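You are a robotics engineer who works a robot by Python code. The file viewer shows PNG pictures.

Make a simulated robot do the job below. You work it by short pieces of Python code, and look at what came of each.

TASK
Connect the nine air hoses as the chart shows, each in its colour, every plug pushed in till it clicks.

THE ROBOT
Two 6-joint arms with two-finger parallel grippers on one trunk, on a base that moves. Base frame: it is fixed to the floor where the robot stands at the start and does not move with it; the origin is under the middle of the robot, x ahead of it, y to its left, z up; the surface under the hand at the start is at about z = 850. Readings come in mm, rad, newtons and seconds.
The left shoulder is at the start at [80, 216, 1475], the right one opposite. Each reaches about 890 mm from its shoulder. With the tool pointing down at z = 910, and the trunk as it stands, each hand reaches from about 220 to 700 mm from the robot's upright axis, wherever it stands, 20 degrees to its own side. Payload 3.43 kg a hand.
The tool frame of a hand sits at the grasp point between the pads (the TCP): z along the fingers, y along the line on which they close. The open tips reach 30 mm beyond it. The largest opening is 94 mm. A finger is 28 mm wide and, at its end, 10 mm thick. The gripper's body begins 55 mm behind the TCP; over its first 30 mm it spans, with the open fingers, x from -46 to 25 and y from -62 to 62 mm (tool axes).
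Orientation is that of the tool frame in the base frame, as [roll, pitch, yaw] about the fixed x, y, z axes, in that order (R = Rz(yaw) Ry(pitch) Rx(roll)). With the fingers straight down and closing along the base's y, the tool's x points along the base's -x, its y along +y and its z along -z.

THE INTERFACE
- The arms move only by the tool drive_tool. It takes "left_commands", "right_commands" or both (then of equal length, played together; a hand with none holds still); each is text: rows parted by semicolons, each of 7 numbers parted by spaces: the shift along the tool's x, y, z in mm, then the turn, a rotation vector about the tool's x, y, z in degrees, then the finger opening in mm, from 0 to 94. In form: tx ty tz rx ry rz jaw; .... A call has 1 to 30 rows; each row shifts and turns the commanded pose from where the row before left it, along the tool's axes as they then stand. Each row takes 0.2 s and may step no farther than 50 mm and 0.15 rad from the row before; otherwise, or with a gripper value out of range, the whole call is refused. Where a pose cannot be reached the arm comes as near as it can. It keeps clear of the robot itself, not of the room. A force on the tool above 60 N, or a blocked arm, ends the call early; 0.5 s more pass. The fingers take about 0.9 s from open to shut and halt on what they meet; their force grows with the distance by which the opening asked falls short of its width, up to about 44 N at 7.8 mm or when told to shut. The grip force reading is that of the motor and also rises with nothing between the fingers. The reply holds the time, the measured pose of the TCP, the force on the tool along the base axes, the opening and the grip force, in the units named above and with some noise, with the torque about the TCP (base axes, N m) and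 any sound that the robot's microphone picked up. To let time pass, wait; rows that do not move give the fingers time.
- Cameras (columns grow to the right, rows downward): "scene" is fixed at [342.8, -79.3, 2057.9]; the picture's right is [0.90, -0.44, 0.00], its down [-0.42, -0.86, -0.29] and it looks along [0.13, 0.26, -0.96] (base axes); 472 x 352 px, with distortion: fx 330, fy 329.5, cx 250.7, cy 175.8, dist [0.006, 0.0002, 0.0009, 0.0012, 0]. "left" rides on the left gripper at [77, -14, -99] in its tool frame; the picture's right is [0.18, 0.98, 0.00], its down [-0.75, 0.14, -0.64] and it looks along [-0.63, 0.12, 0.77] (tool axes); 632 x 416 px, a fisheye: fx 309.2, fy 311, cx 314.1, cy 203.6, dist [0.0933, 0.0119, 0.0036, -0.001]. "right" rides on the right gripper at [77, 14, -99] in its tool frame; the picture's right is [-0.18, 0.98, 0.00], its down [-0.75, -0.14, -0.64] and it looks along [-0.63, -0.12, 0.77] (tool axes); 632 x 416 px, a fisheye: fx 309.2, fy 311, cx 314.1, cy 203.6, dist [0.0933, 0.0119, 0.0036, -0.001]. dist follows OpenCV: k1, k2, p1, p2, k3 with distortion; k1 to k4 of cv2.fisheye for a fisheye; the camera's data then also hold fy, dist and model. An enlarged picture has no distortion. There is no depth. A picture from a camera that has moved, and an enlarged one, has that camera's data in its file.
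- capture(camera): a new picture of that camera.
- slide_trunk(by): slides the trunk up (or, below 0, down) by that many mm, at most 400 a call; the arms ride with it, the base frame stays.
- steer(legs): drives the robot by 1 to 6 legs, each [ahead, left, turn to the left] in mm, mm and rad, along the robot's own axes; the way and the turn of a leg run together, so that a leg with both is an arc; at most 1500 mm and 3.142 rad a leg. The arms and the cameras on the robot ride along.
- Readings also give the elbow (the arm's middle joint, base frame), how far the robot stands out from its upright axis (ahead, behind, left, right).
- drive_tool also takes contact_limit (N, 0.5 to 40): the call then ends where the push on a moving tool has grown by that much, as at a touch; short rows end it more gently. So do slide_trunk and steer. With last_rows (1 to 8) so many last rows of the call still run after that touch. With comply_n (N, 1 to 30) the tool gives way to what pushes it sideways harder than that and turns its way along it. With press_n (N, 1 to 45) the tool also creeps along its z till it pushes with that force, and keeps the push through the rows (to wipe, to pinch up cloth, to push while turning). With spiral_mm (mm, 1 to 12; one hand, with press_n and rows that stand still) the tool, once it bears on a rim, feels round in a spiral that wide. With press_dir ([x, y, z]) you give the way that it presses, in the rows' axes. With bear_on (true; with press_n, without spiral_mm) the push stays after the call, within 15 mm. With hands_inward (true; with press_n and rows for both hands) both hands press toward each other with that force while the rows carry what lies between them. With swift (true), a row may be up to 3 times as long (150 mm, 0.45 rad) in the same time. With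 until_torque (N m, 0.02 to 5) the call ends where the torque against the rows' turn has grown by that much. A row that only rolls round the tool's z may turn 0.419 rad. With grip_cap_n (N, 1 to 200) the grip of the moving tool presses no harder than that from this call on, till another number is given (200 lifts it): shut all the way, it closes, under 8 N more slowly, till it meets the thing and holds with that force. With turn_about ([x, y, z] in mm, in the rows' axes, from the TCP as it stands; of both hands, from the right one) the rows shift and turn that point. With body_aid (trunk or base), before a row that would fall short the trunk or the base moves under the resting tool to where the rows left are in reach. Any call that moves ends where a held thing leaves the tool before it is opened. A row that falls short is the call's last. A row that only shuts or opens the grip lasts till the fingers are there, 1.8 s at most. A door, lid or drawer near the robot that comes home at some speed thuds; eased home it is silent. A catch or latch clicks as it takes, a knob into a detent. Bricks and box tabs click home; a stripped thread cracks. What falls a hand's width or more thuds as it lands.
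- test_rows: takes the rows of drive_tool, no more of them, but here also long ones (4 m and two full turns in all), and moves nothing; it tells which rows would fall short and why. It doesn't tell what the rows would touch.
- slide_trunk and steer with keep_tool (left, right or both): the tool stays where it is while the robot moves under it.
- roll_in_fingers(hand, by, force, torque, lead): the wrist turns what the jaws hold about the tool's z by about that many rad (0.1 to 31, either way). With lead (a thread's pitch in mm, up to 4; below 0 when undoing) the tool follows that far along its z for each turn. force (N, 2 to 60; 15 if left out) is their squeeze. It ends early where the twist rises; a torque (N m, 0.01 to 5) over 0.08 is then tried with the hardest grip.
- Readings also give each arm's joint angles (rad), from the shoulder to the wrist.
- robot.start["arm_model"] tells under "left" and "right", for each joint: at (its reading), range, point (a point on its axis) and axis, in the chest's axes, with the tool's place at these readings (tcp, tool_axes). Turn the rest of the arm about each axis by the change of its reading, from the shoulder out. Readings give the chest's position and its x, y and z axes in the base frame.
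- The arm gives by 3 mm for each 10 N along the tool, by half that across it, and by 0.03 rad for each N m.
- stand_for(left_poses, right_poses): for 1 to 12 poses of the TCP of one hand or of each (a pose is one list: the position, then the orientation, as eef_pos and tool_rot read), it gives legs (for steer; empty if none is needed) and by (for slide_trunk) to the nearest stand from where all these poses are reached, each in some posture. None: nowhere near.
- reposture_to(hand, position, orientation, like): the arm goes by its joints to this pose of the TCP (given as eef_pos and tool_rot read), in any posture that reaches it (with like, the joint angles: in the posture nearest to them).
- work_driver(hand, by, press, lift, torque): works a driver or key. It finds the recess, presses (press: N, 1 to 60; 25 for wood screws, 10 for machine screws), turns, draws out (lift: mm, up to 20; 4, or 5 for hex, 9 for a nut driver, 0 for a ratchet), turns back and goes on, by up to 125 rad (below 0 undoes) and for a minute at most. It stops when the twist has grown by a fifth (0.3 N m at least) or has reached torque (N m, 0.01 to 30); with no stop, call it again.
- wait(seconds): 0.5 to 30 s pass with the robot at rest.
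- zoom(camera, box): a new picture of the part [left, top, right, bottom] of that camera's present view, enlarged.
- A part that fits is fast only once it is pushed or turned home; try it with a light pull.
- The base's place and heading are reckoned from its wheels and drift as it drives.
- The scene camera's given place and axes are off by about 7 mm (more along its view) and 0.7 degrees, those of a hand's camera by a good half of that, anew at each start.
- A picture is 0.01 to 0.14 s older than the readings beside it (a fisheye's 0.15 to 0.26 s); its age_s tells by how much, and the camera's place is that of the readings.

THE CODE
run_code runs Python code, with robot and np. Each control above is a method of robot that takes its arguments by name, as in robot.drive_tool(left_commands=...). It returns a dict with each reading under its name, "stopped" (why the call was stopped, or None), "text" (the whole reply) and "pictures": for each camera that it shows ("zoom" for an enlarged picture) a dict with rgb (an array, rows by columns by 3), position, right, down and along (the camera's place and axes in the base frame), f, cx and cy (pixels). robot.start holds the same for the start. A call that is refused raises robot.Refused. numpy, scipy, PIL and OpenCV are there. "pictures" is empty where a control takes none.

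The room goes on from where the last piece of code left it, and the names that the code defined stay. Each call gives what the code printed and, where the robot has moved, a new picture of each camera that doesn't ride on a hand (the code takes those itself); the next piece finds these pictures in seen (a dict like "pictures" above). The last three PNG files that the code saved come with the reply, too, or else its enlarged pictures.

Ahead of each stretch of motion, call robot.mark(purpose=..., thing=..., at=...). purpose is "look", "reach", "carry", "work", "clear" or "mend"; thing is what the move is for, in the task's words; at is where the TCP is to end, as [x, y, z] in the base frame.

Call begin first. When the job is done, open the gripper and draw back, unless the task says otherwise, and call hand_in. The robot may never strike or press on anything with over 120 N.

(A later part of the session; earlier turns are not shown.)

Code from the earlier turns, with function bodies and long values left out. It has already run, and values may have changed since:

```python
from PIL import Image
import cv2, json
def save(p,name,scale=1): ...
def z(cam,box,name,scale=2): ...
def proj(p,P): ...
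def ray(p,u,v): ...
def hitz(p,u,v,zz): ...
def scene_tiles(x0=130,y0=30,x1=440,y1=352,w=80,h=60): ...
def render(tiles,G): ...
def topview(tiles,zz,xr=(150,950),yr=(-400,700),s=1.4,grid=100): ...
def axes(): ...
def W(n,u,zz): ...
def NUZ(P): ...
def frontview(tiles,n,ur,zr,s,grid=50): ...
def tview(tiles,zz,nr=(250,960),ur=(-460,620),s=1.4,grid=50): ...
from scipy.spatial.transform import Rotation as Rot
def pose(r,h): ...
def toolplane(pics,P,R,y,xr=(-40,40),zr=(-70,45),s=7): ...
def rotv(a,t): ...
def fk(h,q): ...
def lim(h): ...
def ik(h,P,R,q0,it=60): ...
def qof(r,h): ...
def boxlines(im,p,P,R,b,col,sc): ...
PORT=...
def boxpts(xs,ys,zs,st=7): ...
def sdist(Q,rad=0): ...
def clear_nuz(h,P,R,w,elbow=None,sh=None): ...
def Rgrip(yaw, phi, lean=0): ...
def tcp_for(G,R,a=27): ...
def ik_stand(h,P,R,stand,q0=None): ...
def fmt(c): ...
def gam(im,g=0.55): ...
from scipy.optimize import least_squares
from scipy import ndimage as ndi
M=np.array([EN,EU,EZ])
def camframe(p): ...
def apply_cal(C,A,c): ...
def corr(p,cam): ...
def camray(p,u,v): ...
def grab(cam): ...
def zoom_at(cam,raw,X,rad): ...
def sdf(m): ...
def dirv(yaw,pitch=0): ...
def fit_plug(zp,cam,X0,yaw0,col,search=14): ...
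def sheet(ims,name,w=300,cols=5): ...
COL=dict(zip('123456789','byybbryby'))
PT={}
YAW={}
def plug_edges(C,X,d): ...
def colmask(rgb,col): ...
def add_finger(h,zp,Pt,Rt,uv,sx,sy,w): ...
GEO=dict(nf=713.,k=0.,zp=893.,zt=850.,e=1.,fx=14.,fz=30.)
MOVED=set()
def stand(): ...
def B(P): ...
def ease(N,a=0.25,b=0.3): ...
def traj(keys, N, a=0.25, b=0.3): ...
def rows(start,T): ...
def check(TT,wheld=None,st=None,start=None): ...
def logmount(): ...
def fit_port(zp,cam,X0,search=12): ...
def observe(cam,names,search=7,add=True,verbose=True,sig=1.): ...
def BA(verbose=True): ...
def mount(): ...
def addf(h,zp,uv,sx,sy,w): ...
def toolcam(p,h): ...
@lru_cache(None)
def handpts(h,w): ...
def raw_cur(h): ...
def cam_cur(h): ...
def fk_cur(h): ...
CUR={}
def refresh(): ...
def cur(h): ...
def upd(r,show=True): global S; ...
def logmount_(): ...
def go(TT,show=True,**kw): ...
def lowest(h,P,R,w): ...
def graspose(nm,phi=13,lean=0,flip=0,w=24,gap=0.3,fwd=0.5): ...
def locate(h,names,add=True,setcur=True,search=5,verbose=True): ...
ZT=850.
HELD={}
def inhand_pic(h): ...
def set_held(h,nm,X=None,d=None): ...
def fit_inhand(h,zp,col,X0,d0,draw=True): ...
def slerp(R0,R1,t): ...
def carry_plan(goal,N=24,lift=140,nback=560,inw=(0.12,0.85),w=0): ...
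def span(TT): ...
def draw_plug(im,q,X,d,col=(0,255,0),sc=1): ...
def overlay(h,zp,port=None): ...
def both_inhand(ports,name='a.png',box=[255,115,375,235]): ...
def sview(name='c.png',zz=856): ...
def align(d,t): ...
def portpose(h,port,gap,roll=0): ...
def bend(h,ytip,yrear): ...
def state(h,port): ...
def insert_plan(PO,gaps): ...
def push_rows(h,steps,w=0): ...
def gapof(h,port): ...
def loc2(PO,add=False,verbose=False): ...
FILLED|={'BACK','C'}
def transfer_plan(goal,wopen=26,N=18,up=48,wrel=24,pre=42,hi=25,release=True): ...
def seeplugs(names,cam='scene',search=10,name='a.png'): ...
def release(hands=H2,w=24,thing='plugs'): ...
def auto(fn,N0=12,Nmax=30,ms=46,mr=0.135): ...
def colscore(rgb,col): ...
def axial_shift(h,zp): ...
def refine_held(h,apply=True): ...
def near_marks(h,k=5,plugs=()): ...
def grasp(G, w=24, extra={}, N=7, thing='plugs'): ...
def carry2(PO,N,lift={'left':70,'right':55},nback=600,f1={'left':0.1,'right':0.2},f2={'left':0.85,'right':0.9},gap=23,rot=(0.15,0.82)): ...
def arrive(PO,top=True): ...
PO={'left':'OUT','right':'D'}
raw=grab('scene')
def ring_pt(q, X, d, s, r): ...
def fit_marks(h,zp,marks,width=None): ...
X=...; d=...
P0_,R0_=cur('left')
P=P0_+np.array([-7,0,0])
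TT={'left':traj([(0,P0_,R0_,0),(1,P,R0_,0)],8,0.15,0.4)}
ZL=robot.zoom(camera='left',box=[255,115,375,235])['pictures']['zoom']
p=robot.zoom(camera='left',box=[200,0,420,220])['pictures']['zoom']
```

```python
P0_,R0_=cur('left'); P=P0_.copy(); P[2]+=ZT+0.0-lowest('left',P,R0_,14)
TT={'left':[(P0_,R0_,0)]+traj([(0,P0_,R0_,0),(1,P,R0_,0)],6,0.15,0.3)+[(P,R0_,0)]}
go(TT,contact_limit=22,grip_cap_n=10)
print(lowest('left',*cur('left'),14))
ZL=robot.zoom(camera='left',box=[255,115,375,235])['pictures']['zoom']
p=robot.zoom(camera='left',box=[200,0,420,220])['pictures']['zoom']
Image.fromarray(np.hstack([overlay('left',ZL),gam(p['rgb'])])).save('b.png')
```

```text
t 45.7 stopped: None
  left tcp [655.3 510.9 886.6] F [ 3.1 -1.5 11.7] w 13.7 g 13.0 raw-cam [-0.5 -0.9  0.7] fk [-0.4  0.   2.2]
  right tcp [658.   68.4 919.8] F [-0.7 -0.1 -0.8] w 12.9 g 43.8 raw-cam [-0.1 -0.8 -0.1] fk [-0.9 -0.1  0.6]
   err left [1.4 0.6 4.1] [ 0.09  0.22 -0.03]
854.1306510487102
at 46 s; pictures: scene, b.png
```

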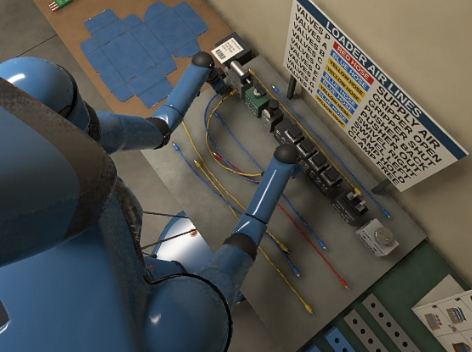

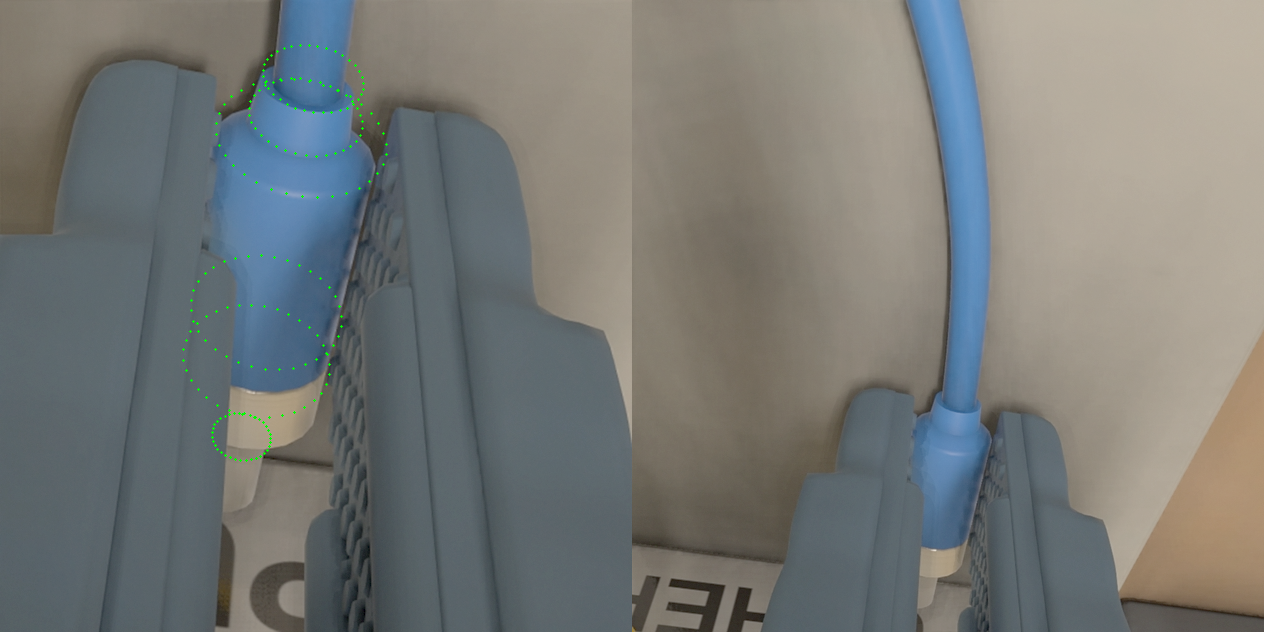

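```python
upd(robot.drive_tool(left_commands='0 0 0 0 0 0 17; 0 0 0 0 0 0 17; 0 0 0 0 0 0 0',grip_cap_n=200))
locate('left',['HOLD','FREE','AIR'],add=False)
P,R=cur('left'); print(lowest('left',P,R,14))
# plug flat on the table: axis at ZT+7, level
d=np.array([1.,0,0])@R; X=np.array([0,0,(P[2]-ZT-7.1)/(-R[2,2])]); set_held('left','4L',X,d)
im=refine_held('left'); 
p=robot.zoom(camera='left',box=[200,0,420,220])['pictures']['zoom']
Image.fromarray(np.hstack([im,gam(p['rgb'])])).save('b.png')
```

```text
t 48.3 stopped: None
  left tcp [655.6 510.8 886.7] F [-0.2  0.1 -0.3] w 12.4 g 40.3 raw-cam [-0.5 -0.9  0.8] fk [ 0.1 -1.2  1.2]
  right tcp [658.2  68.5 919.9] F [-0.3  0.4  0.3] w 12.9 g 43.8 raw-cam [-0.5  0.  -0.3] fk [-0.3 -0.1 -1.1]
  > left_mean force: [-0.11, -0.14, 1.17]
  > right_mean force: [-0.13, -0.13, -0.09]
left HOLD [705.2 384.6 894.3] d [ 0.   2.1 -1. ] r 7.06 e 1.0 
left FREE [705.2 344.6 894.3] d [ 0.  2. -1.] r 7.05 e 1.0 
left vision [655.9 509.3 887.3] minus readings [ 0.2 -1.4  0.5]
854.8399390051679
left holds 4L [ 0.    0.   30.94] phi 13.0
left axial shift 1.60 (contrast 1.16)
at 48 s; pictures: scene, b.png
```

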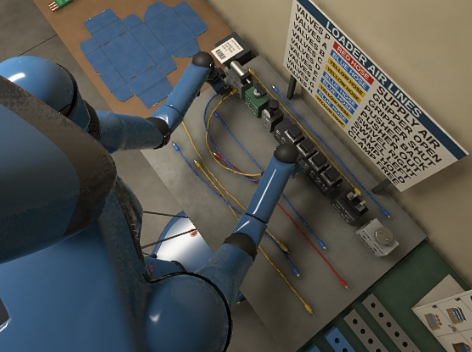

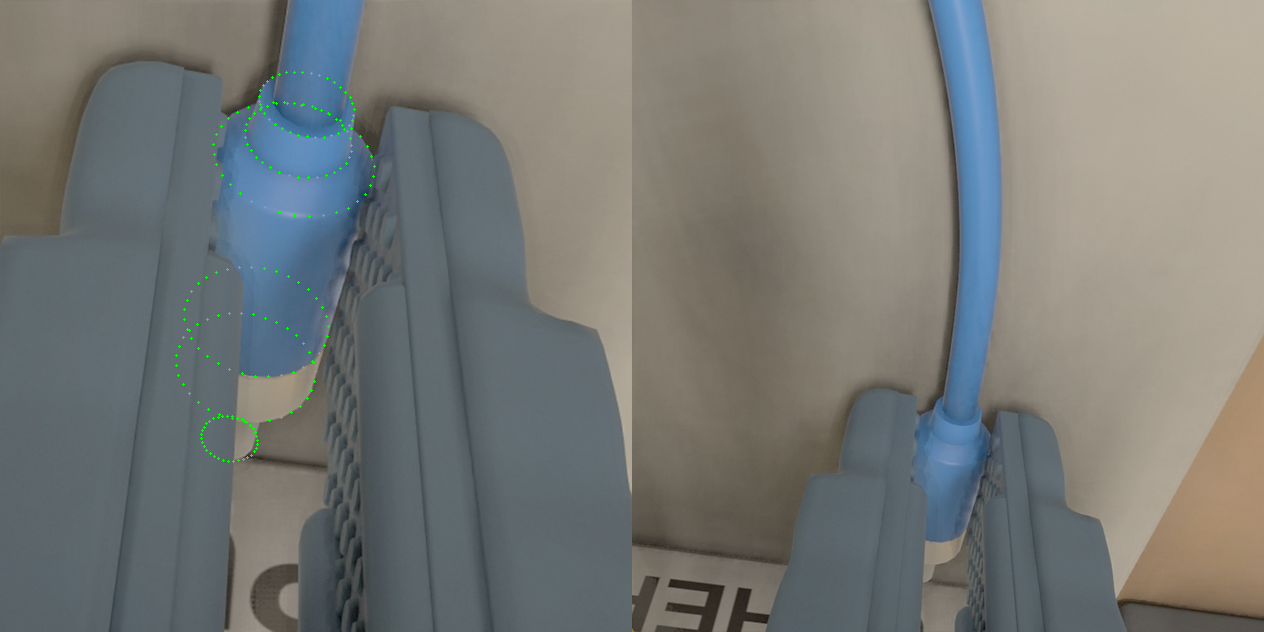

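```python
P,R=cur('left'); dz=lowest('left',P,R,14)-(ZT+0.2); P1=P+np.array([0.5,0,-dz])
go({'left':[(P,R,17),((P+P1)/2,R,17),(P1,R,17),(P1,R,17),(P1,R,0)]})
locate('left',['HOLD','FREE','AIR'],add=False)
P,R=cur('left'); print(lowest('left',P,R,14))
d=np.array([1.,0,0])@R; X=np.array([0,0,(P[2]-ZT-7.1)/(-R[2,2])]); set_held('left','4L',X,d)
im=refine_held('left'); 
p=robot.zoom(camera='left',box=[200,0,420,220])['pictures']['zoom']
Image.fromarray(np.hstack([im,gam(p['rgb'])])).save('b.png')
```

```text
t 50.1 stopped: None
  left tcp [654.1 508.4 882.7] F [-1.5 -2.8 13.8] w 12.5 g 40.0 raw-cam [0.  0.5 0.1] fk [ 0.4  0.7 -1.1]
  right tcp [658.   67.8 919.6] F [-0.7 -0.4 -1.1] w 12.9 g 44.0 raw-cam [ 0.8  0.1 -0. ] fk [-0.2  0.1 -0.5]
  > left_mean force: [-0.65, -2.86, 13.98]
  > right_mean force: [0.28, 0.0, -0.14]
   err left [-2.3 -0.9  0.1] [-0.12 -0.02 -0.44]
left HOLD [705.2 382.3 895.2] d [ 0.  -0.2 -0.2] r 7.07 e 1.0 
left FREE [705.2 342.2 895.2] d [ 0.  -0.4 -0.2] r 7.05 e 1.0 
left vision [654.3 508.2 882.7] minus readings [ 0.2 -0.2  0. ]
850.3526411202154
left holds 4L [ 0.    0.   26.31] phi 13.0
left axial shift -1.40 (contrast 0.01)
at 50 s; pictures: scene, b.png
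```

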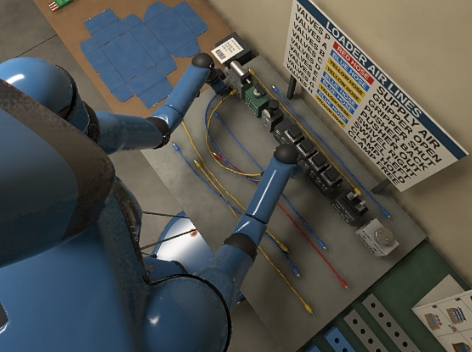

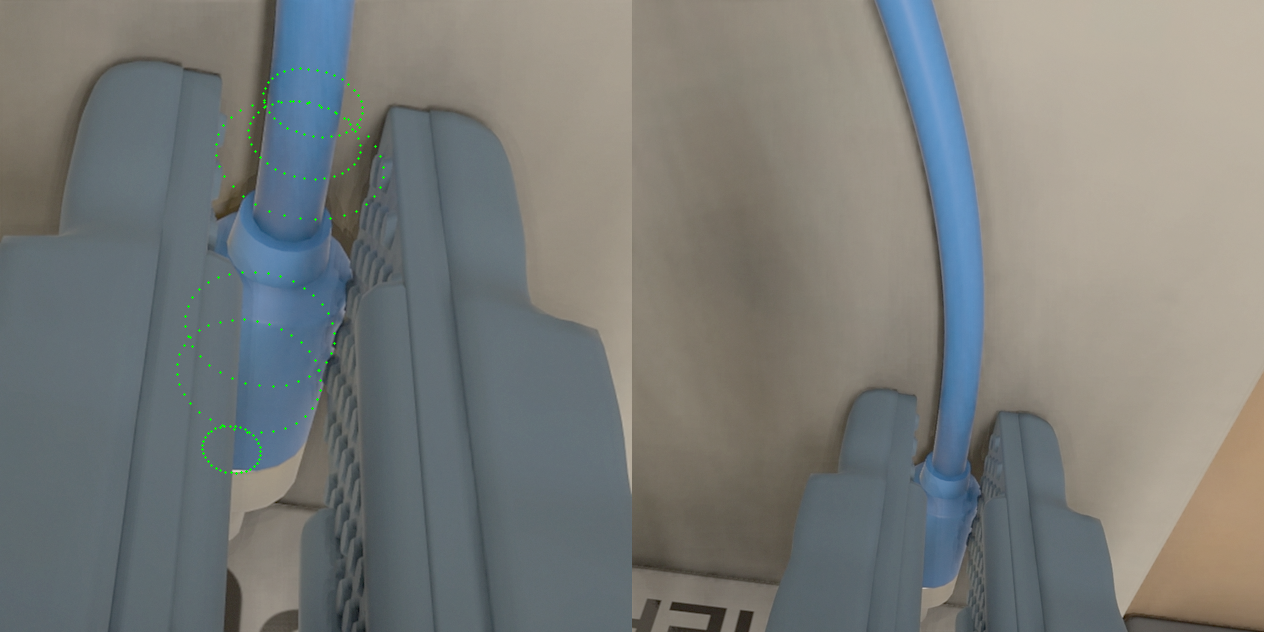

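```python
def axial_shift(h,zp,rng=5):
    q=toolcam(zp,h); X,d=HELD[h]['X'],HELD[h]['d']; sc=colscore(zp['rgb'],COL[HELD[h]['name'][0]]); ey=np.array([0,1.,0]); up=np.cross(d,ey); up*=np.sign(-up[2])
    a=np.linspace(-0.05,0.55,9)*(1 if h=='left' else -1); ds=np.arange(-rng,rng,0.05)
    G=X+(11.1+ds)[:,None,None]*d+7*(np.cos(a)[:,None]*up+np.sin(a)[:,None]*ey)[None]; uv=proj(q,G)
    v=ndi.map_coordinates(sc,[uv[...,1],uv[...,0]],order=1).mean(1); g=ndi.gaussian_filter1d(v,3,order=1)
    return ds[g.argmin()],-g.min()*20
def refine_held(h,apply=True,rng=5):
    zp=robot.zoom(camera=h,box=[255,115,375,235])['pictures']['zoom']; s,c=axial_shift(h,zp,rng); print(h,'axial shift %.2f (contrast %.2f)'%(s,c))
    if apply and c>0.3: HELD[h]['X']=HELD[h]['X']+s*HELD[h]['d']
    return overlay(h,zp)
im=refine_held('left',rng=20); P,R=cur('left'); Xw=P+R@HELD['left']['X']; print(HELD['left'],Xw,'tip to face',PT['OUT'][0]-Xw[0]-31)
Image.fromarray(im).save('b.png')
```

```text
left axial shift 12.90 (contrast 0.96)
{'name': '4L', 'X': array([-11.20653082,   0.        ,  28.89378548]), 'd': array([-0.97448094,  0.        ,  0.22447026])} [671.65304084 507.83452095 857.09977442] tip to face 2.3125823063353437
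at 50 s; pictures: b.png
```

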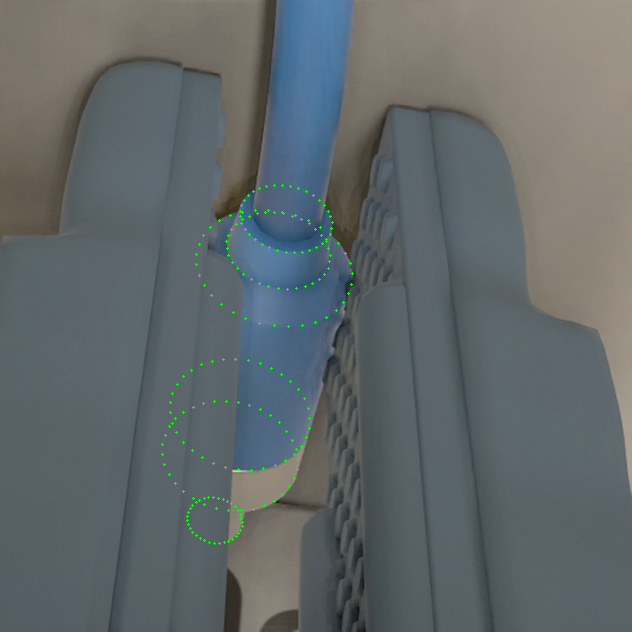

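```python
OFFS={}
def go(TT,show=True,**kw):
    cm={}
    for h,T in TT.items():
        P,R=cur(h); cm[h+'_commands']=rows((P+OFFS.pop(h,np.zeros(3)),R),T)
    r=upd(robot.drive_tool(**cm,**kw),show)
    if show:
        for h in TT: print('   err',h,(cur(h)[0]-TT[h][-1][0]).round(1),np.degrees(Rot.from_matrix(cur(h)[1]@TT[h][-1][1].T).as_rotvec()).round(2))
    return r
OFFS['left']=np.array([0.7,0.5,-4.2])
P,R=cur('left'); P=P+np.array([0,0,0.1]); P1=P+np.array([14.3,0,0])
TT={'left':[(P,R,16.5),(P,R,16.5),(P+(P1-P)*0.35,R,16.5),(P+(P1-P)*0.75,R,16.5),(P1,R,16.5),(P1,R,16.5),(P1,R,0)]}
check(TT); go(TT)
locate('left',['HOLD','FREE','AIR'],add=False)
P,R=cur('left'); print(lowest('left',P,R,14))
d=np.array([1.,0,0])@R; X=np.array([0,0,(P[2]-ZT-7.1)/(-R[2,2])]); set_held('left','4L',X,d)
im=refine_held('left',rng=15); 
p=robot.zoom(camera='left',box=[200,0,420,220])['pictures']['zoom']
Image.fromarray(np.hstack([im,gam(p['rgb'])])).save('b.png')
```

```text
left clear 17pusher 18cyl 45cyl ikerr 0.0 margins [1.37 1.47 1.09 2.75 0.7  2.47] step 6 0 zmin 850.5
t 52.5 stopped: None
  left tcp [659.8 511.5 882.5] F [-14.7   3.9   7.6] w 12.9 g 43.9 raw-cam [ 1.4 -0.5  0.6] fk [-0.1 -0.4 -1.1]
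  right tcp [656.9  69.5 921.5] F [-0.5  0.8  0.3] w 12.9 g 43.9 raw-cam [0.3 0.1 0.1] fk [-0.8  0.1 -1.7]
  > left_mean force: [-15.21, -0.26, 7.3]
  > right_mean force: [-0.04, 0.01, -0.4]
   err left [-8.7  3.3 -0.3] [0.19 1.26 0.4 ]
left HOLD [705.2 382.6 894.7] d [ 0.   0.1 -0.7] r 7.13 e 1.0 
left vision [659.6 511.4 882.6] minus readings [-0.3 -0.2  0.1]
850.3760492104583
left holds 4L [ 0.    0.   26.08] phi 11.7
left axial shift 9.30 (contrast 1.09)
at 53 s; pictures: scene, b.png
```

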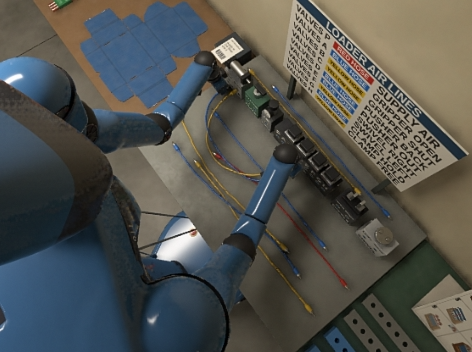

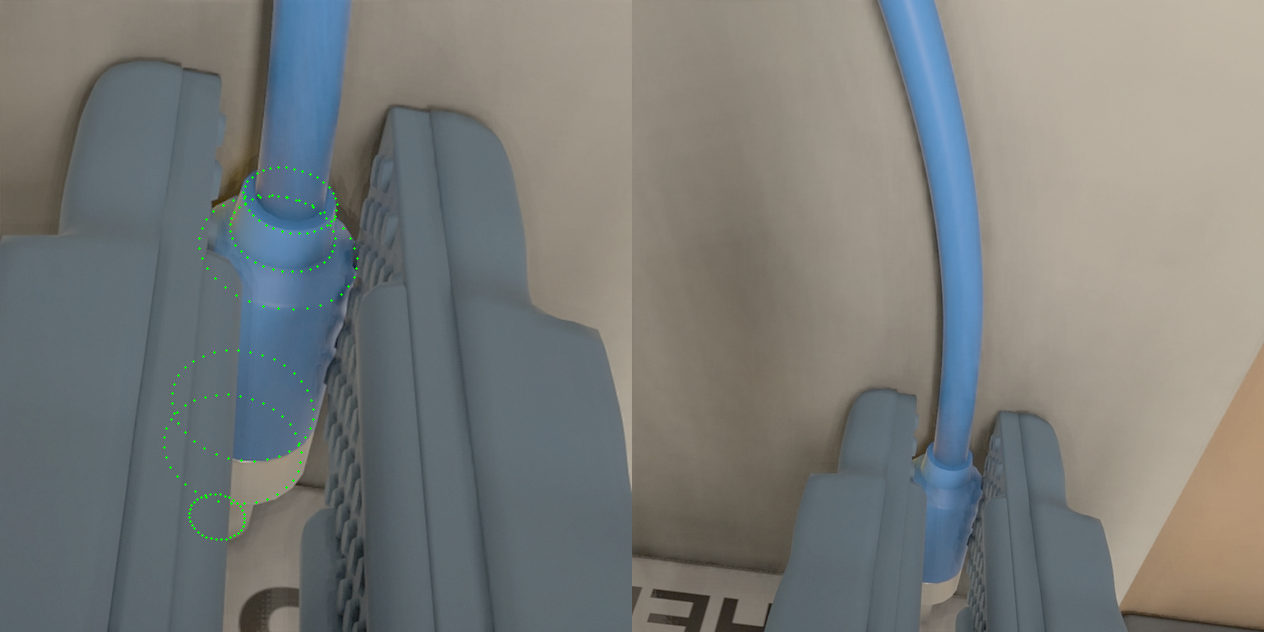

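```python
START={}
def go(TT,show=True,**kw):
    cm={}
    for h,T in TT.items():
        P,R=START.pop(h,cur(h)); cm[h+'_commands']=rows((P,R),T)
    r=upd(robot.drive_tool(**cm,**kw),show)
    for h in TT:
        CMD[h]=TT[h][-1][:2] if not r['stopped'] else cur(h)
        if show: print('   err',h,(cur(h)[0]-TT[h][-1][0]).round(1),np.degrees(Rot.from_matrix(cur(h)[1]@TT[h][-1][1].T).as_rotvec()).round(2))
    return r
CMD={}
START['left']=TT['left'][-1][:2]
bend('left',1.0,-0.2)
P0_,R0_=START['left']; P1,R1=portpose('left','OUT',23); Pc=cur('left')[0]
TT={'left':traj([(0,P0_,R0_,0),(0.3,Pc+np.array([-3,0,5]),None,None),(0.7,P1+np.array([-1,0,-12]),R1,None),(1,P1,R1,0)],8,0.1,0.3)}
check(TT)
robot.mark(purpose='carry',thing='blue plug to PUSHER OUT',at=B(P1))
go(TT); arrive(PO,top=False)
```

```text
left clear 22pusher 22printer 49cyl ikerr 0.0 margins [1.37 1.45 1.11 2.75 0.55 2.48] step 9 0.02 zmin 851.3
t 54.3 stopped: None
  left tcp [647.5 511.8 916.8] F [-1.4  0.7 -0.1] w 12.8 g 43.8 raw-cam [ 0.1  0.  -1. ] fk [-0.8 -0.2  0.2]
  right tcp [659.   68.9 919. ] F [ 0.3 -0.2  0.1] w 12.9 g 43.9 raw-cam [-0.9 -0.6  0.6] fk [-0.5  0.2  1. ]
   err left [-1.9  1.6 -4.1] [0.05 0.2  0.24]
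left axial shift -0.25 (contrast 1.05)
right axial shift -0.00 (contrast 0.93)
left 1 left OUT gap 25.7 tip off u 1.7 z -4.9 ang [ 0.3 -0.2]
right 6 right D gap 22.6 tip off u 0.8 z -1.3 ang [ 0.2 -0.1]
at 54 s; pictures: scene, a.png, b.png
```

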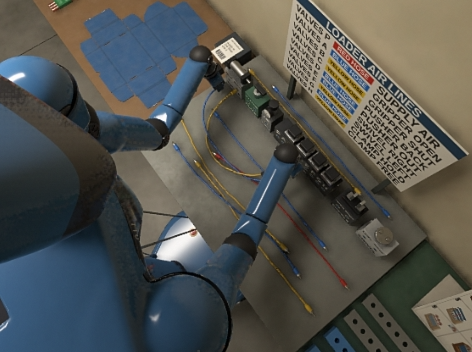

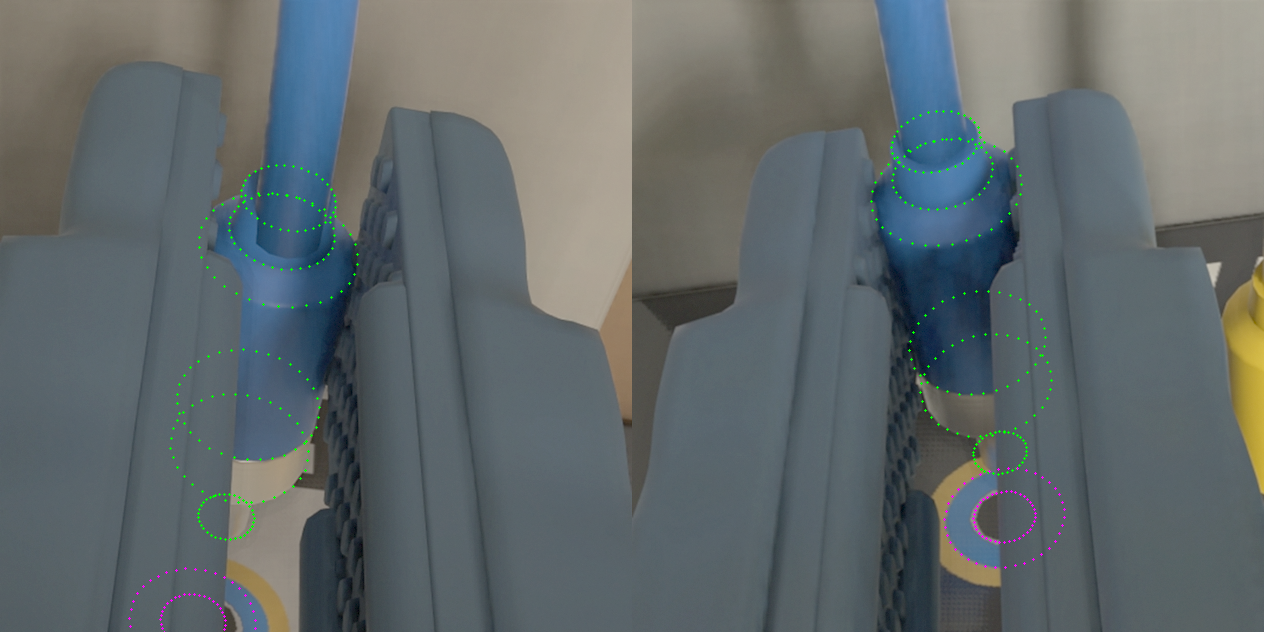

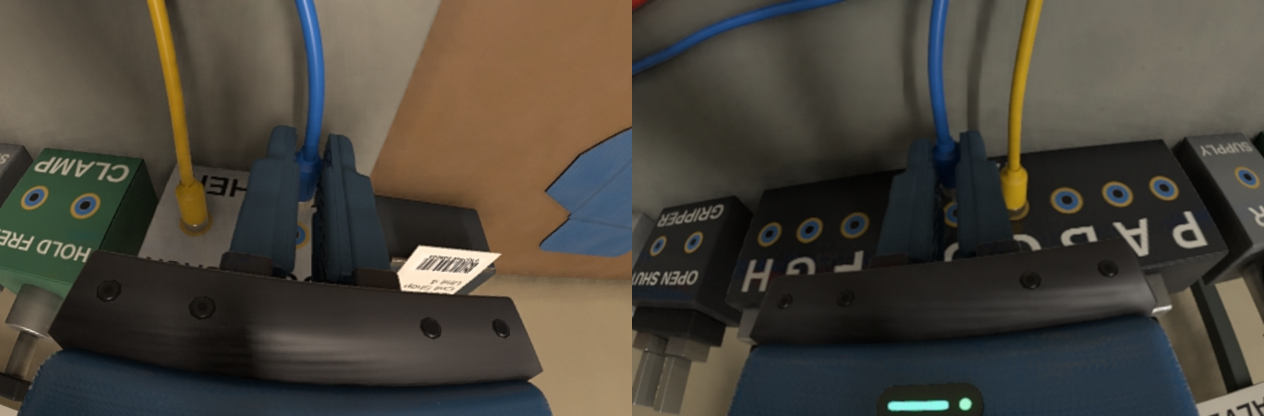

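```python
def loc2(PO,add=False,verbose=False):
    ims=[]
    for h in PO:
        u=PT[PO[h]][1]; names=sorted([n for n in PORT if n not in FILLED and n not in PO.values() and 45<abs(PT[n][1]-u)<250],key=lambda n:abs(PT[n][1]-u))[:5]
        o,i=locate(h,names,add=add,verbose=verbose); ims+=i
        print(h,[x['name'] for x in o],end=' '); state(h,PO[h])
    return ims
loc2(PO,add=True); MOUNT=mount(); BA(False); loc2(PO)
def feed(PO,thing):
    robot.mark(purpose='work',thing=thing,at=B(portpose(list(PO)[0],PO[list(PO)[0]],0)[0]))
    TT=insert_plan(PO,[21,18,15.5,13,10,7,4]); check(TT)
    r=go(TT,contact_limit=5); loc2(PO); both_inhand(PO,'a.png'); return r
r=feed(PO,'push the blue plugs into PUSHER OUT and VALVES D')
```

```text
left ['HOLD', 'FREE'] left OUT gap 25.5 tip off u 1.6 z -5.1 ang [ 0.3 -0.2]
right ['F', 'B', 'A', 'G', 'H'] right D gap 22.5 tip off u 0.8 z -1.4 ang [ 0.2 -0.1]
left ['HOLD', 'FREE'] left OUT gap 25.5 tip off u 1.4 z -4.9 ang [ 0.3 -0.2]
right ['B', 'F', 'A', 'G', 'P'] right D gap 22.5 tip off u 0.8 z -1.5 ang [ 0.2 -0. ]
left clear 17pusher 20cyl 61cyl ikerr 0.0 margins [1.37 1.45 1.22 2.76 0.56 2.48] step 7 0.006 zmin 888.6
right clear 7valves 12sol2 53sol2 ikerr 0.0 margins [1.4  1.45 1.22 2.77 0.58 2.57] step 3 0.005 zmin 888.5
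hands apart 306
t 56.1 stopped: stopped in row 6 (left hand): the force on the tool changed by as much as was asked; the commanded pose now lies on the row's line, as far along as the tool got
  left tcp [659.9 509.2 921. ] F [-1.6 -0.2 -1.6] w 12.8 g 44.4 raw-cam [1.1 0.7 0.3] fk [-0.2  0.4  1.1]
  right tcp [670.5  68.  920.7] F [-0.1 -0.3 -0.3] w 12.9 g 43.6 raw-cam [-0.  -0.7 -0.6] fk [-0.4  0.2  0.4]
  > stopped in row 6 (left hand): the force on the tool changed by as much as was asked; the commanded pose now lies on the row's line, as far along as the tool got
   err left [-8.9 -1.1  0.2] [ 0.06  0.38 -0.26]
   err right [-7.3 -0.5 -0.2] [-0.21 -0.02  0.1 ]
left ['HOLD', 'FREE'] left OUT gap 12.4 tip off u -1.4 z 0.9 ang [-0.2 -0.4]
right ['B', 'F', 'A', 'G', 'P'] right D gap 10.8 tip off u -0.7 z -0.5 ang [0.2 0. ]
at 56 s; pictures: scene, a.png
```

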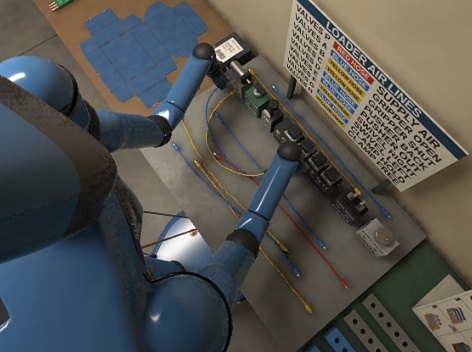

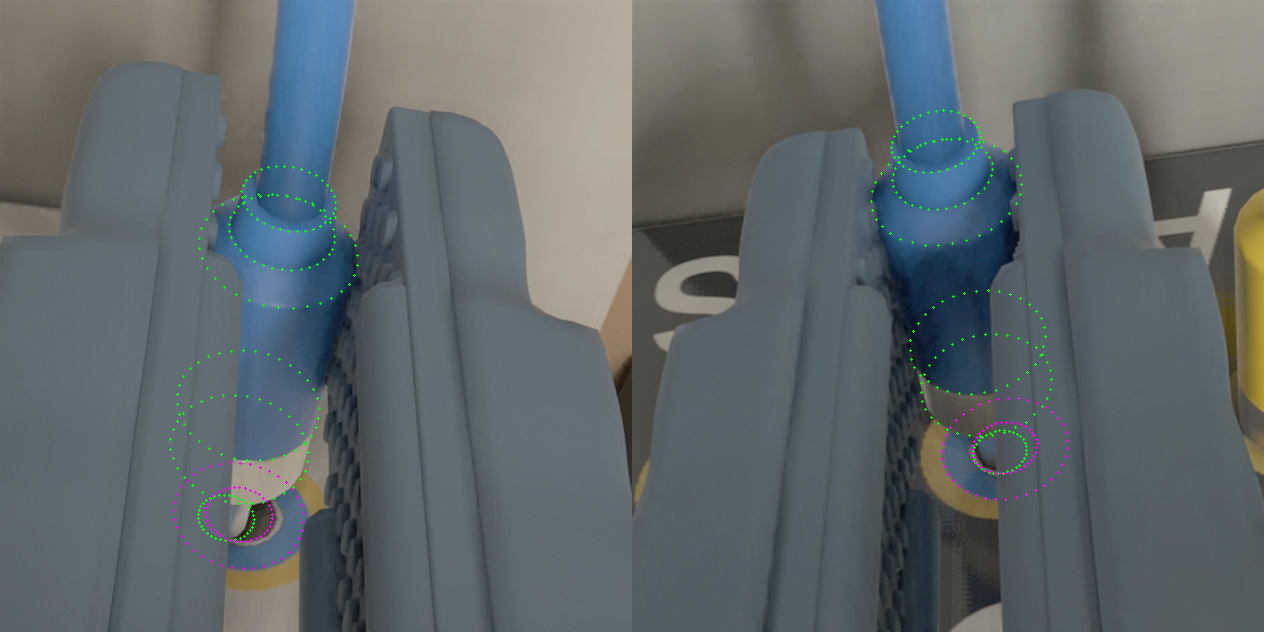

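```python
def fit_partial(h,zp,port):
    # where the target port is seen, given the current tool pose; returns the offset (u,z) of the seen ring from the model
    q=toolcam(zp,h); P,R=cur(h); f=cv2.GaussianBlur(zp['rgb'].astype(np.float32),(0,0),1.0); c=np.zeros(2)
    an=np.linspace(0,2*np.pi,90,endpoint=False); rr=np.arange(-2.0,2.0,0.04)+GEO['rb']; E=np.c_[np.cos(an),np.sin(an)]
    for it in range(3):
        G=np.zeros((90,len(rr),3))+PT[port]; G[...,1:]+=c+E[:,None,:]*rr[None,:,None]; uv=proj(q,(G-P)@R)
        pr=np.stack([ndi.map_coordinates(f[...,i],[uv[...,1],uv[...,0]],order=1) for i in range(3)],-1); ch=(pr[...,2]-pr[...,0])/(pr[...,2]+pr[...,0]+20)
        k=ndi.gaussian_filter1d(ch,3,axis=1,order=1).argmin(1); i=np.arange(90); a=ch[i,np.clip(k-14,0,99)]; b=ch[i,np.clip(k+14,0,99)]
        good=(a>0.12)&(b<-0.3)&(k>3)&(k<len(rr)-4)
        if good.sum()<10: return None
        Q=(c+E*rr[k][:,None])[good]; s=least_squares(lambda x:np.r_[np.linalg.norm(Q-x,axis=1)-GEO['rb'],x*0.03],c,loss='cauchy',f_scale=0.12); c=s.x
    return c,int((np.abs(s.fun[:-2])<0.2).sum())
def loc2(PO,add=False,verbose=False):
    for h in PO:
        u=PT[PO[h]][1]; names=sorted([n for n in PORT if n not in FILLED and n not in PO.values() and 45<abs(PT[n][1]-u)<250],key=lambda n:abs(PT[n][1]-u))[:5]
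        o,i=locate(h,names,add=add,verbose=verbose)
        zp=robot.zoom(camera=h,box=[255,115,375,265])['pictures']['zoom']; fp=fit_partial(h,zp,PO[h])
        if fp and fp[1]>=12: P,R=cur(h); CUR[h]=(P-np.r_[0,fp[0]],R)
        print(h,[x['name'] for x in o],'own ring',None if fp is None else (fp[0].round(2),fp[1]),end=' '); state(h,PO[h])
bend('left',0.6,-0.2)
loc2(PO); both_inhand(PO,'b.png')
TT=insert_plan(PO,[13.3,12.5,10.5,8,6,4]); TT['right']=insert_plan(PO,[10.5,10,9,7.5,6,4])['right']
go(TT,contact_limit=5); loc2(PO); both_inhand(PO,'a.png')
```

```text
left ['HOLD', 'FREE'] own ring (array([ 0.44, -0.01]), 23) left OUT gap 12.4 tip off u -2.3 z 0.9 ang [-0.6 -0.4]
right ['B', 'F', 'A', 'G', 'P'] own ring (array([-0.01, -0.14]), 27) right D gap 10.8 tip off u -0.7 z -0.3 ang [0.2 0. ]
t 58.0 stopped: stopped in row 6 (right hand): the force on the tool changed by as much as was asked; the commanded pose now lies on the row's line, as far along as the tool got
  left tcp [665.  511.3 920.1] F [ 0.7 -0.7 -2.1] w 12.8 g 44.0 raw-cam [-1.1  0.3 -0.2] fk [-0.1  0.3  0.8]
  right tcp [673.1  67.9 920.7] F [-2.9 -1.2  0.2] w 12.9 g 44.1 raw-cam [-0.1 -0.2  0.1] fk [-0.5  0.2  0.3]
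  > stopped in row 6 (right hand): the force on the tool changed by as much as was asked; the commanded pose now lies on the row's line, as far along as the tool got
   err left [-3.8  1.  -0.8] [-0.17 -0.02  0.25]
   err right [-4.7 -0.6 -0.1] [ 0.21  0.6  -0.18]
left ['HOLD', 'FREE'] own ring (array([ 0.26, -0.25]), 23) left OUT gap 7.4 tip off u 0.5 z -0.3 ang [ 0.3 -0. ]
right ['B', 'F', 'A', 'G', 'P'] own ring (array([-0.05, -0.14]), 25) right D gap 8.6 tip off u -0.6 z -0.4 ang [-0.1 -0.6]
at 58 s; pictures: scene, b.png, a.png
```

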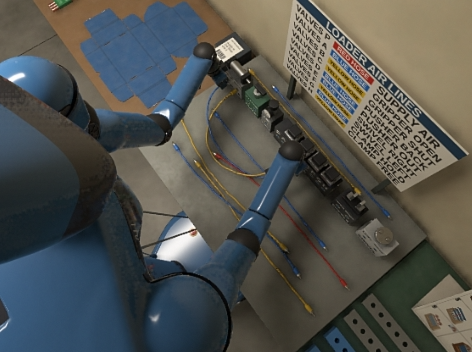

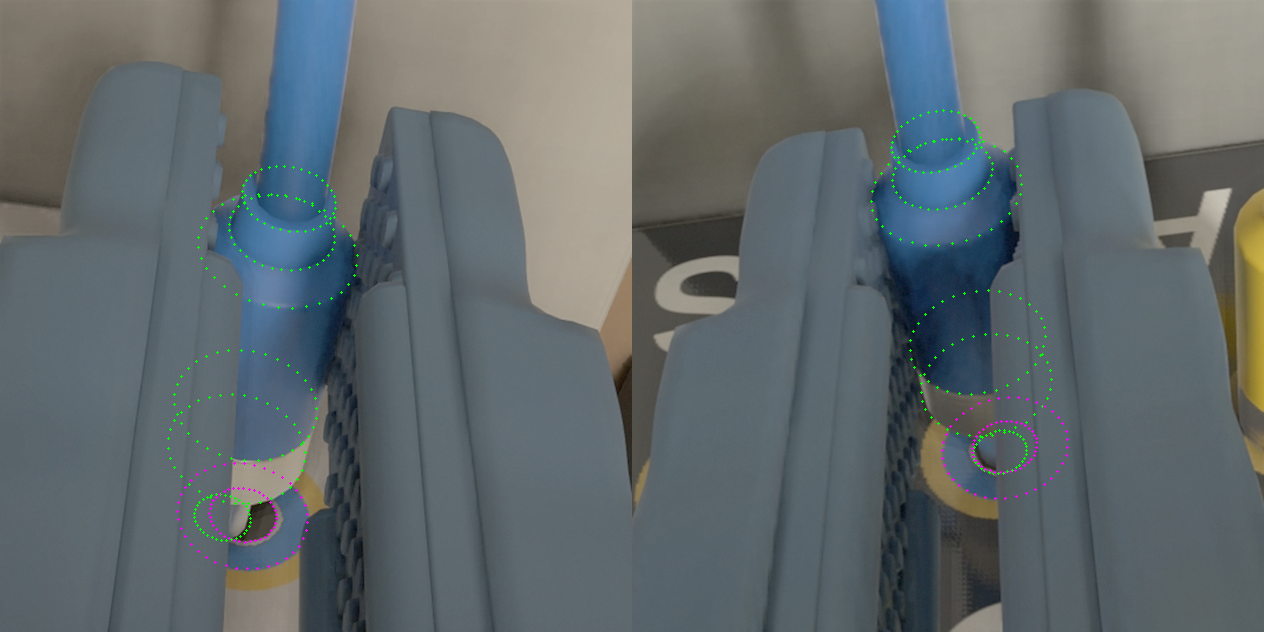

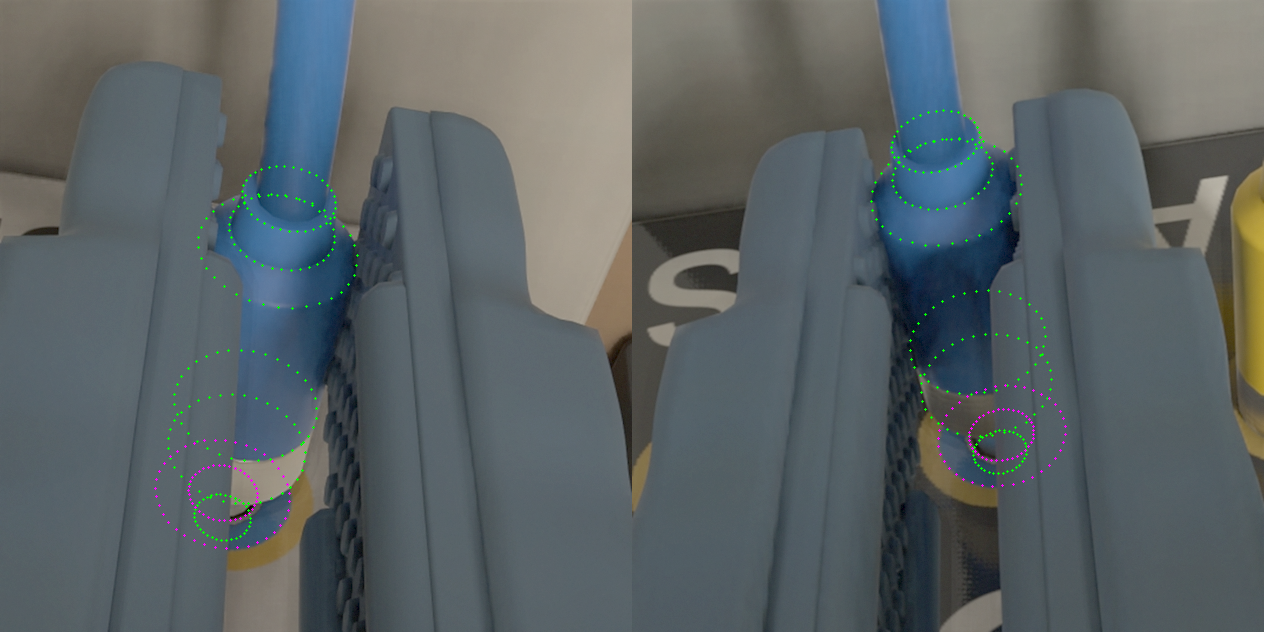

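```python
OVER={}
def push_home(PO,over=14.5):
    TT={h:push_rows(h,[(gapof(h,PO[h])+over)/6]*6+[0,0]) for h in PO}
    r=go(TT,contact_limit=34); loc2(PO)
    n=r['text'].count('snap'); print('snaps',n); return n,r
def pull_check(PO,back=18.5,thing='plugs'):
    robot.mark(purpose='work',thing='light pull to check the '+thing,at=B(cur(list(PO)[0])[0]))
    TT={h:push_rows(h,np.array([-0.27,-0.32,-0.26,-0.15,0,0])*back) for h in PO}
    r=go(TT); loc2(PO); both_inhand(PO,'a.png')
    return {h:(M@np.array(r[h+'_mean force']))[0] for h in PO}
n,r=push_home(PO)
if n==2 and not r['stopped'] and all(abs(gapof(h,PO[h]))<1 for h in PO):
    print(pull_check(PO,thing='blue plugs'))
else: both_inhand(PO,'a.png')
```

```text
t 59.7 stopped: None
  left tcp [673.1 511.4 921.6] F [-19.3   3.4  -1.9] w 12.8 g 43.6 raw-cam [-0.1  0.4 -1. ] fk [ 0.9 -0.2  1.8]
  right tcp [682.   68.  920.9] F [-21.6  -1.8  -0.2] w 12.9 g 44.1 raw-cam [-0.1 -0.6 -0.5] fk [ 0.8 -0.2  2.7]
  > left_mean force: [-17.68, -1.7, -3.03]
  > right_mean force: [-21.42, -7.19, -0.43]
  > heard: snap, snap
   err left [-14.2   0.7   1.1] [-0.11  1.03  0.26]
   err right [-14.5   0.1   0.1] [-0.13  0.66 -0.3 ]
left ['HOLD', 'FREE'] own ring None left OUT gap -0.1 tip off u 1.2 z -0.1 ang [ 0.6 -1.1]
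right ['B', 'F', 'A', 'G', 'P'] own ring None right D gap -0.3 tip off u -0.6 z -0.6 ang [-0.4 -1.3]
snaps 2
t 61.0 stopped: None
  left tcp [672.9 512.2 920.2] F [ 6.1  1.1 -2.6] w 12.8 g 43.9 raw-cam [ 0.5  0.  -1.1] fk [-0.3 -0.4 -0.8]
  right tcp [681.3  67.7 919.4] F [ 4.6 -0.4 -0.9] w 12.9 g 43.7 raw-cam [1.7 0.5 0.9] fk [0.1 0.4 0.5]
  > left_mean force: [4.84, 2.35, -2.33]
  > right_mean force: [3.06, -0.71, -1.33]
   err left [18.1  1.  -1.4] [ 0.28 -1.34 -0.2 ]
   err right [17.2 -0.4 -1.6] [ 0.22 -1.59  0.05]
left ['HOLD', 'FREE'] own ring None left OUT gap -0.1 tip off u 1.5 z 0.1 ang [0.4 0.2]
right ['B', 'F', 'A', 'G', 'P'] own ring None right D gap -0.2 tip off u -0.6 z -0.4 ang [-0.4  0.3]
{'left': np.float64(5.206648386335523), 'right': np.float64(2.8615590927404484)}
at 61 s; pictures: scene, a.png
```

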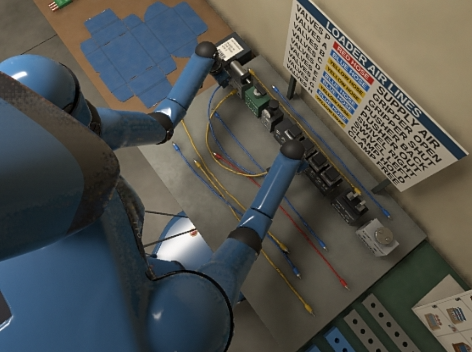

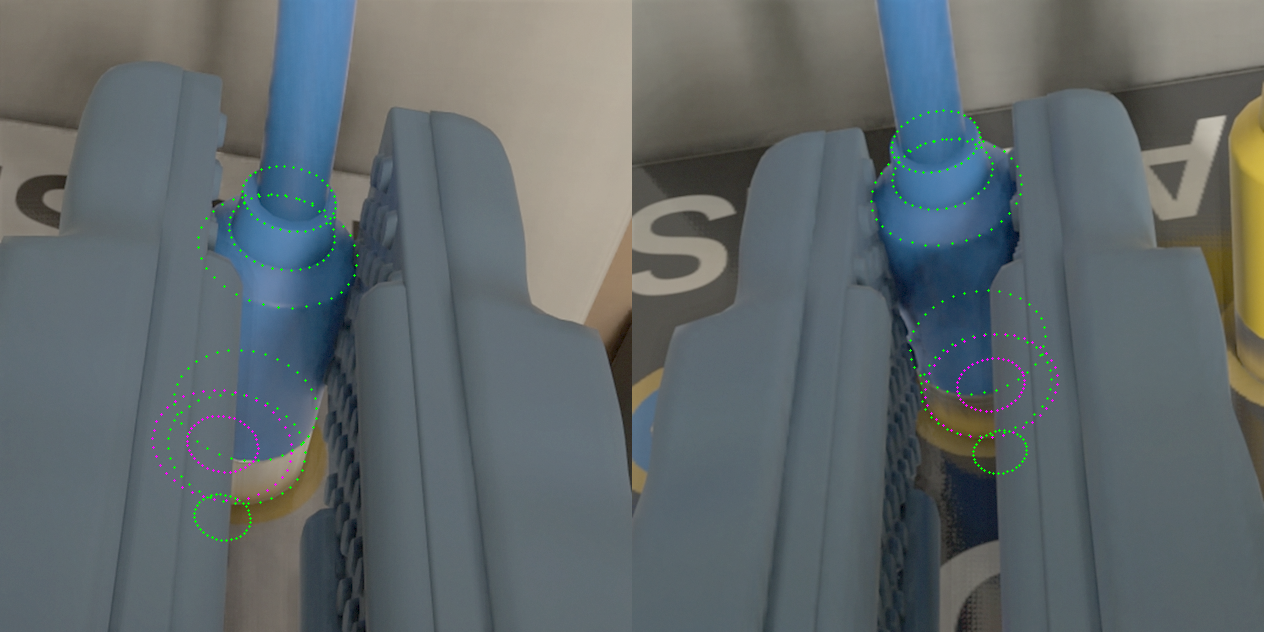

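```python
FILLED|={'OUT','D'}
PT['6L']=np.array([483,290,857.1]); YAW['6L']=np.radians(105); MOVED.add('6L')
seeplugs(['6L','6R','5L','5R','7L','7R','8L','8R','9L','9R'],search=14)
sview()
```

```text
scene 6L [484.3 284.4 857.1] d [ 1.3 -5.6  0. ] yaw 108.3 e 0.13 
scene 6R [ 554.8 -354.3  857.2] d [0.2 0.7 0. ] yaw -90.4 e 0.09 
scene 5L [582.3 433.5 857.2] d [ 0.1 -1.7  0. ] yaw 90.1 e 0.44 
scene 5R [ 582.8 -211.4  857.2] d [-0.  -0.1  0. ] yaw -89.6 e 0.1 
scene 7L [457.8 484.6 857.2] d [ -0.8 -22.5   0. ] yaw 89.1 e 2.57 BAD
scene 7R [ 466.5 -133.9  857.1] d [0.4 0.  0. ] yaw -82.5 e 0.23 
scene 8L [375.6 412.2 857.2] d [-0.  -0.1  0. ] yaw 88.4 e 0.13 
scene 8R [ 449.5 -226.1  857.2] d [0. 0. 0.] yaw -93.7 e 0.11 
scene 9L [403.  303.5 857.2] d [0.1 0.1 0. ] yaw 92.8 e 0.19 
scene 9R [ 405.9 -343.4  857.2] d [-0.  0.  0.] yaw -89.3 e 0.15
at 61 s; pictures: a.png, c.png
```

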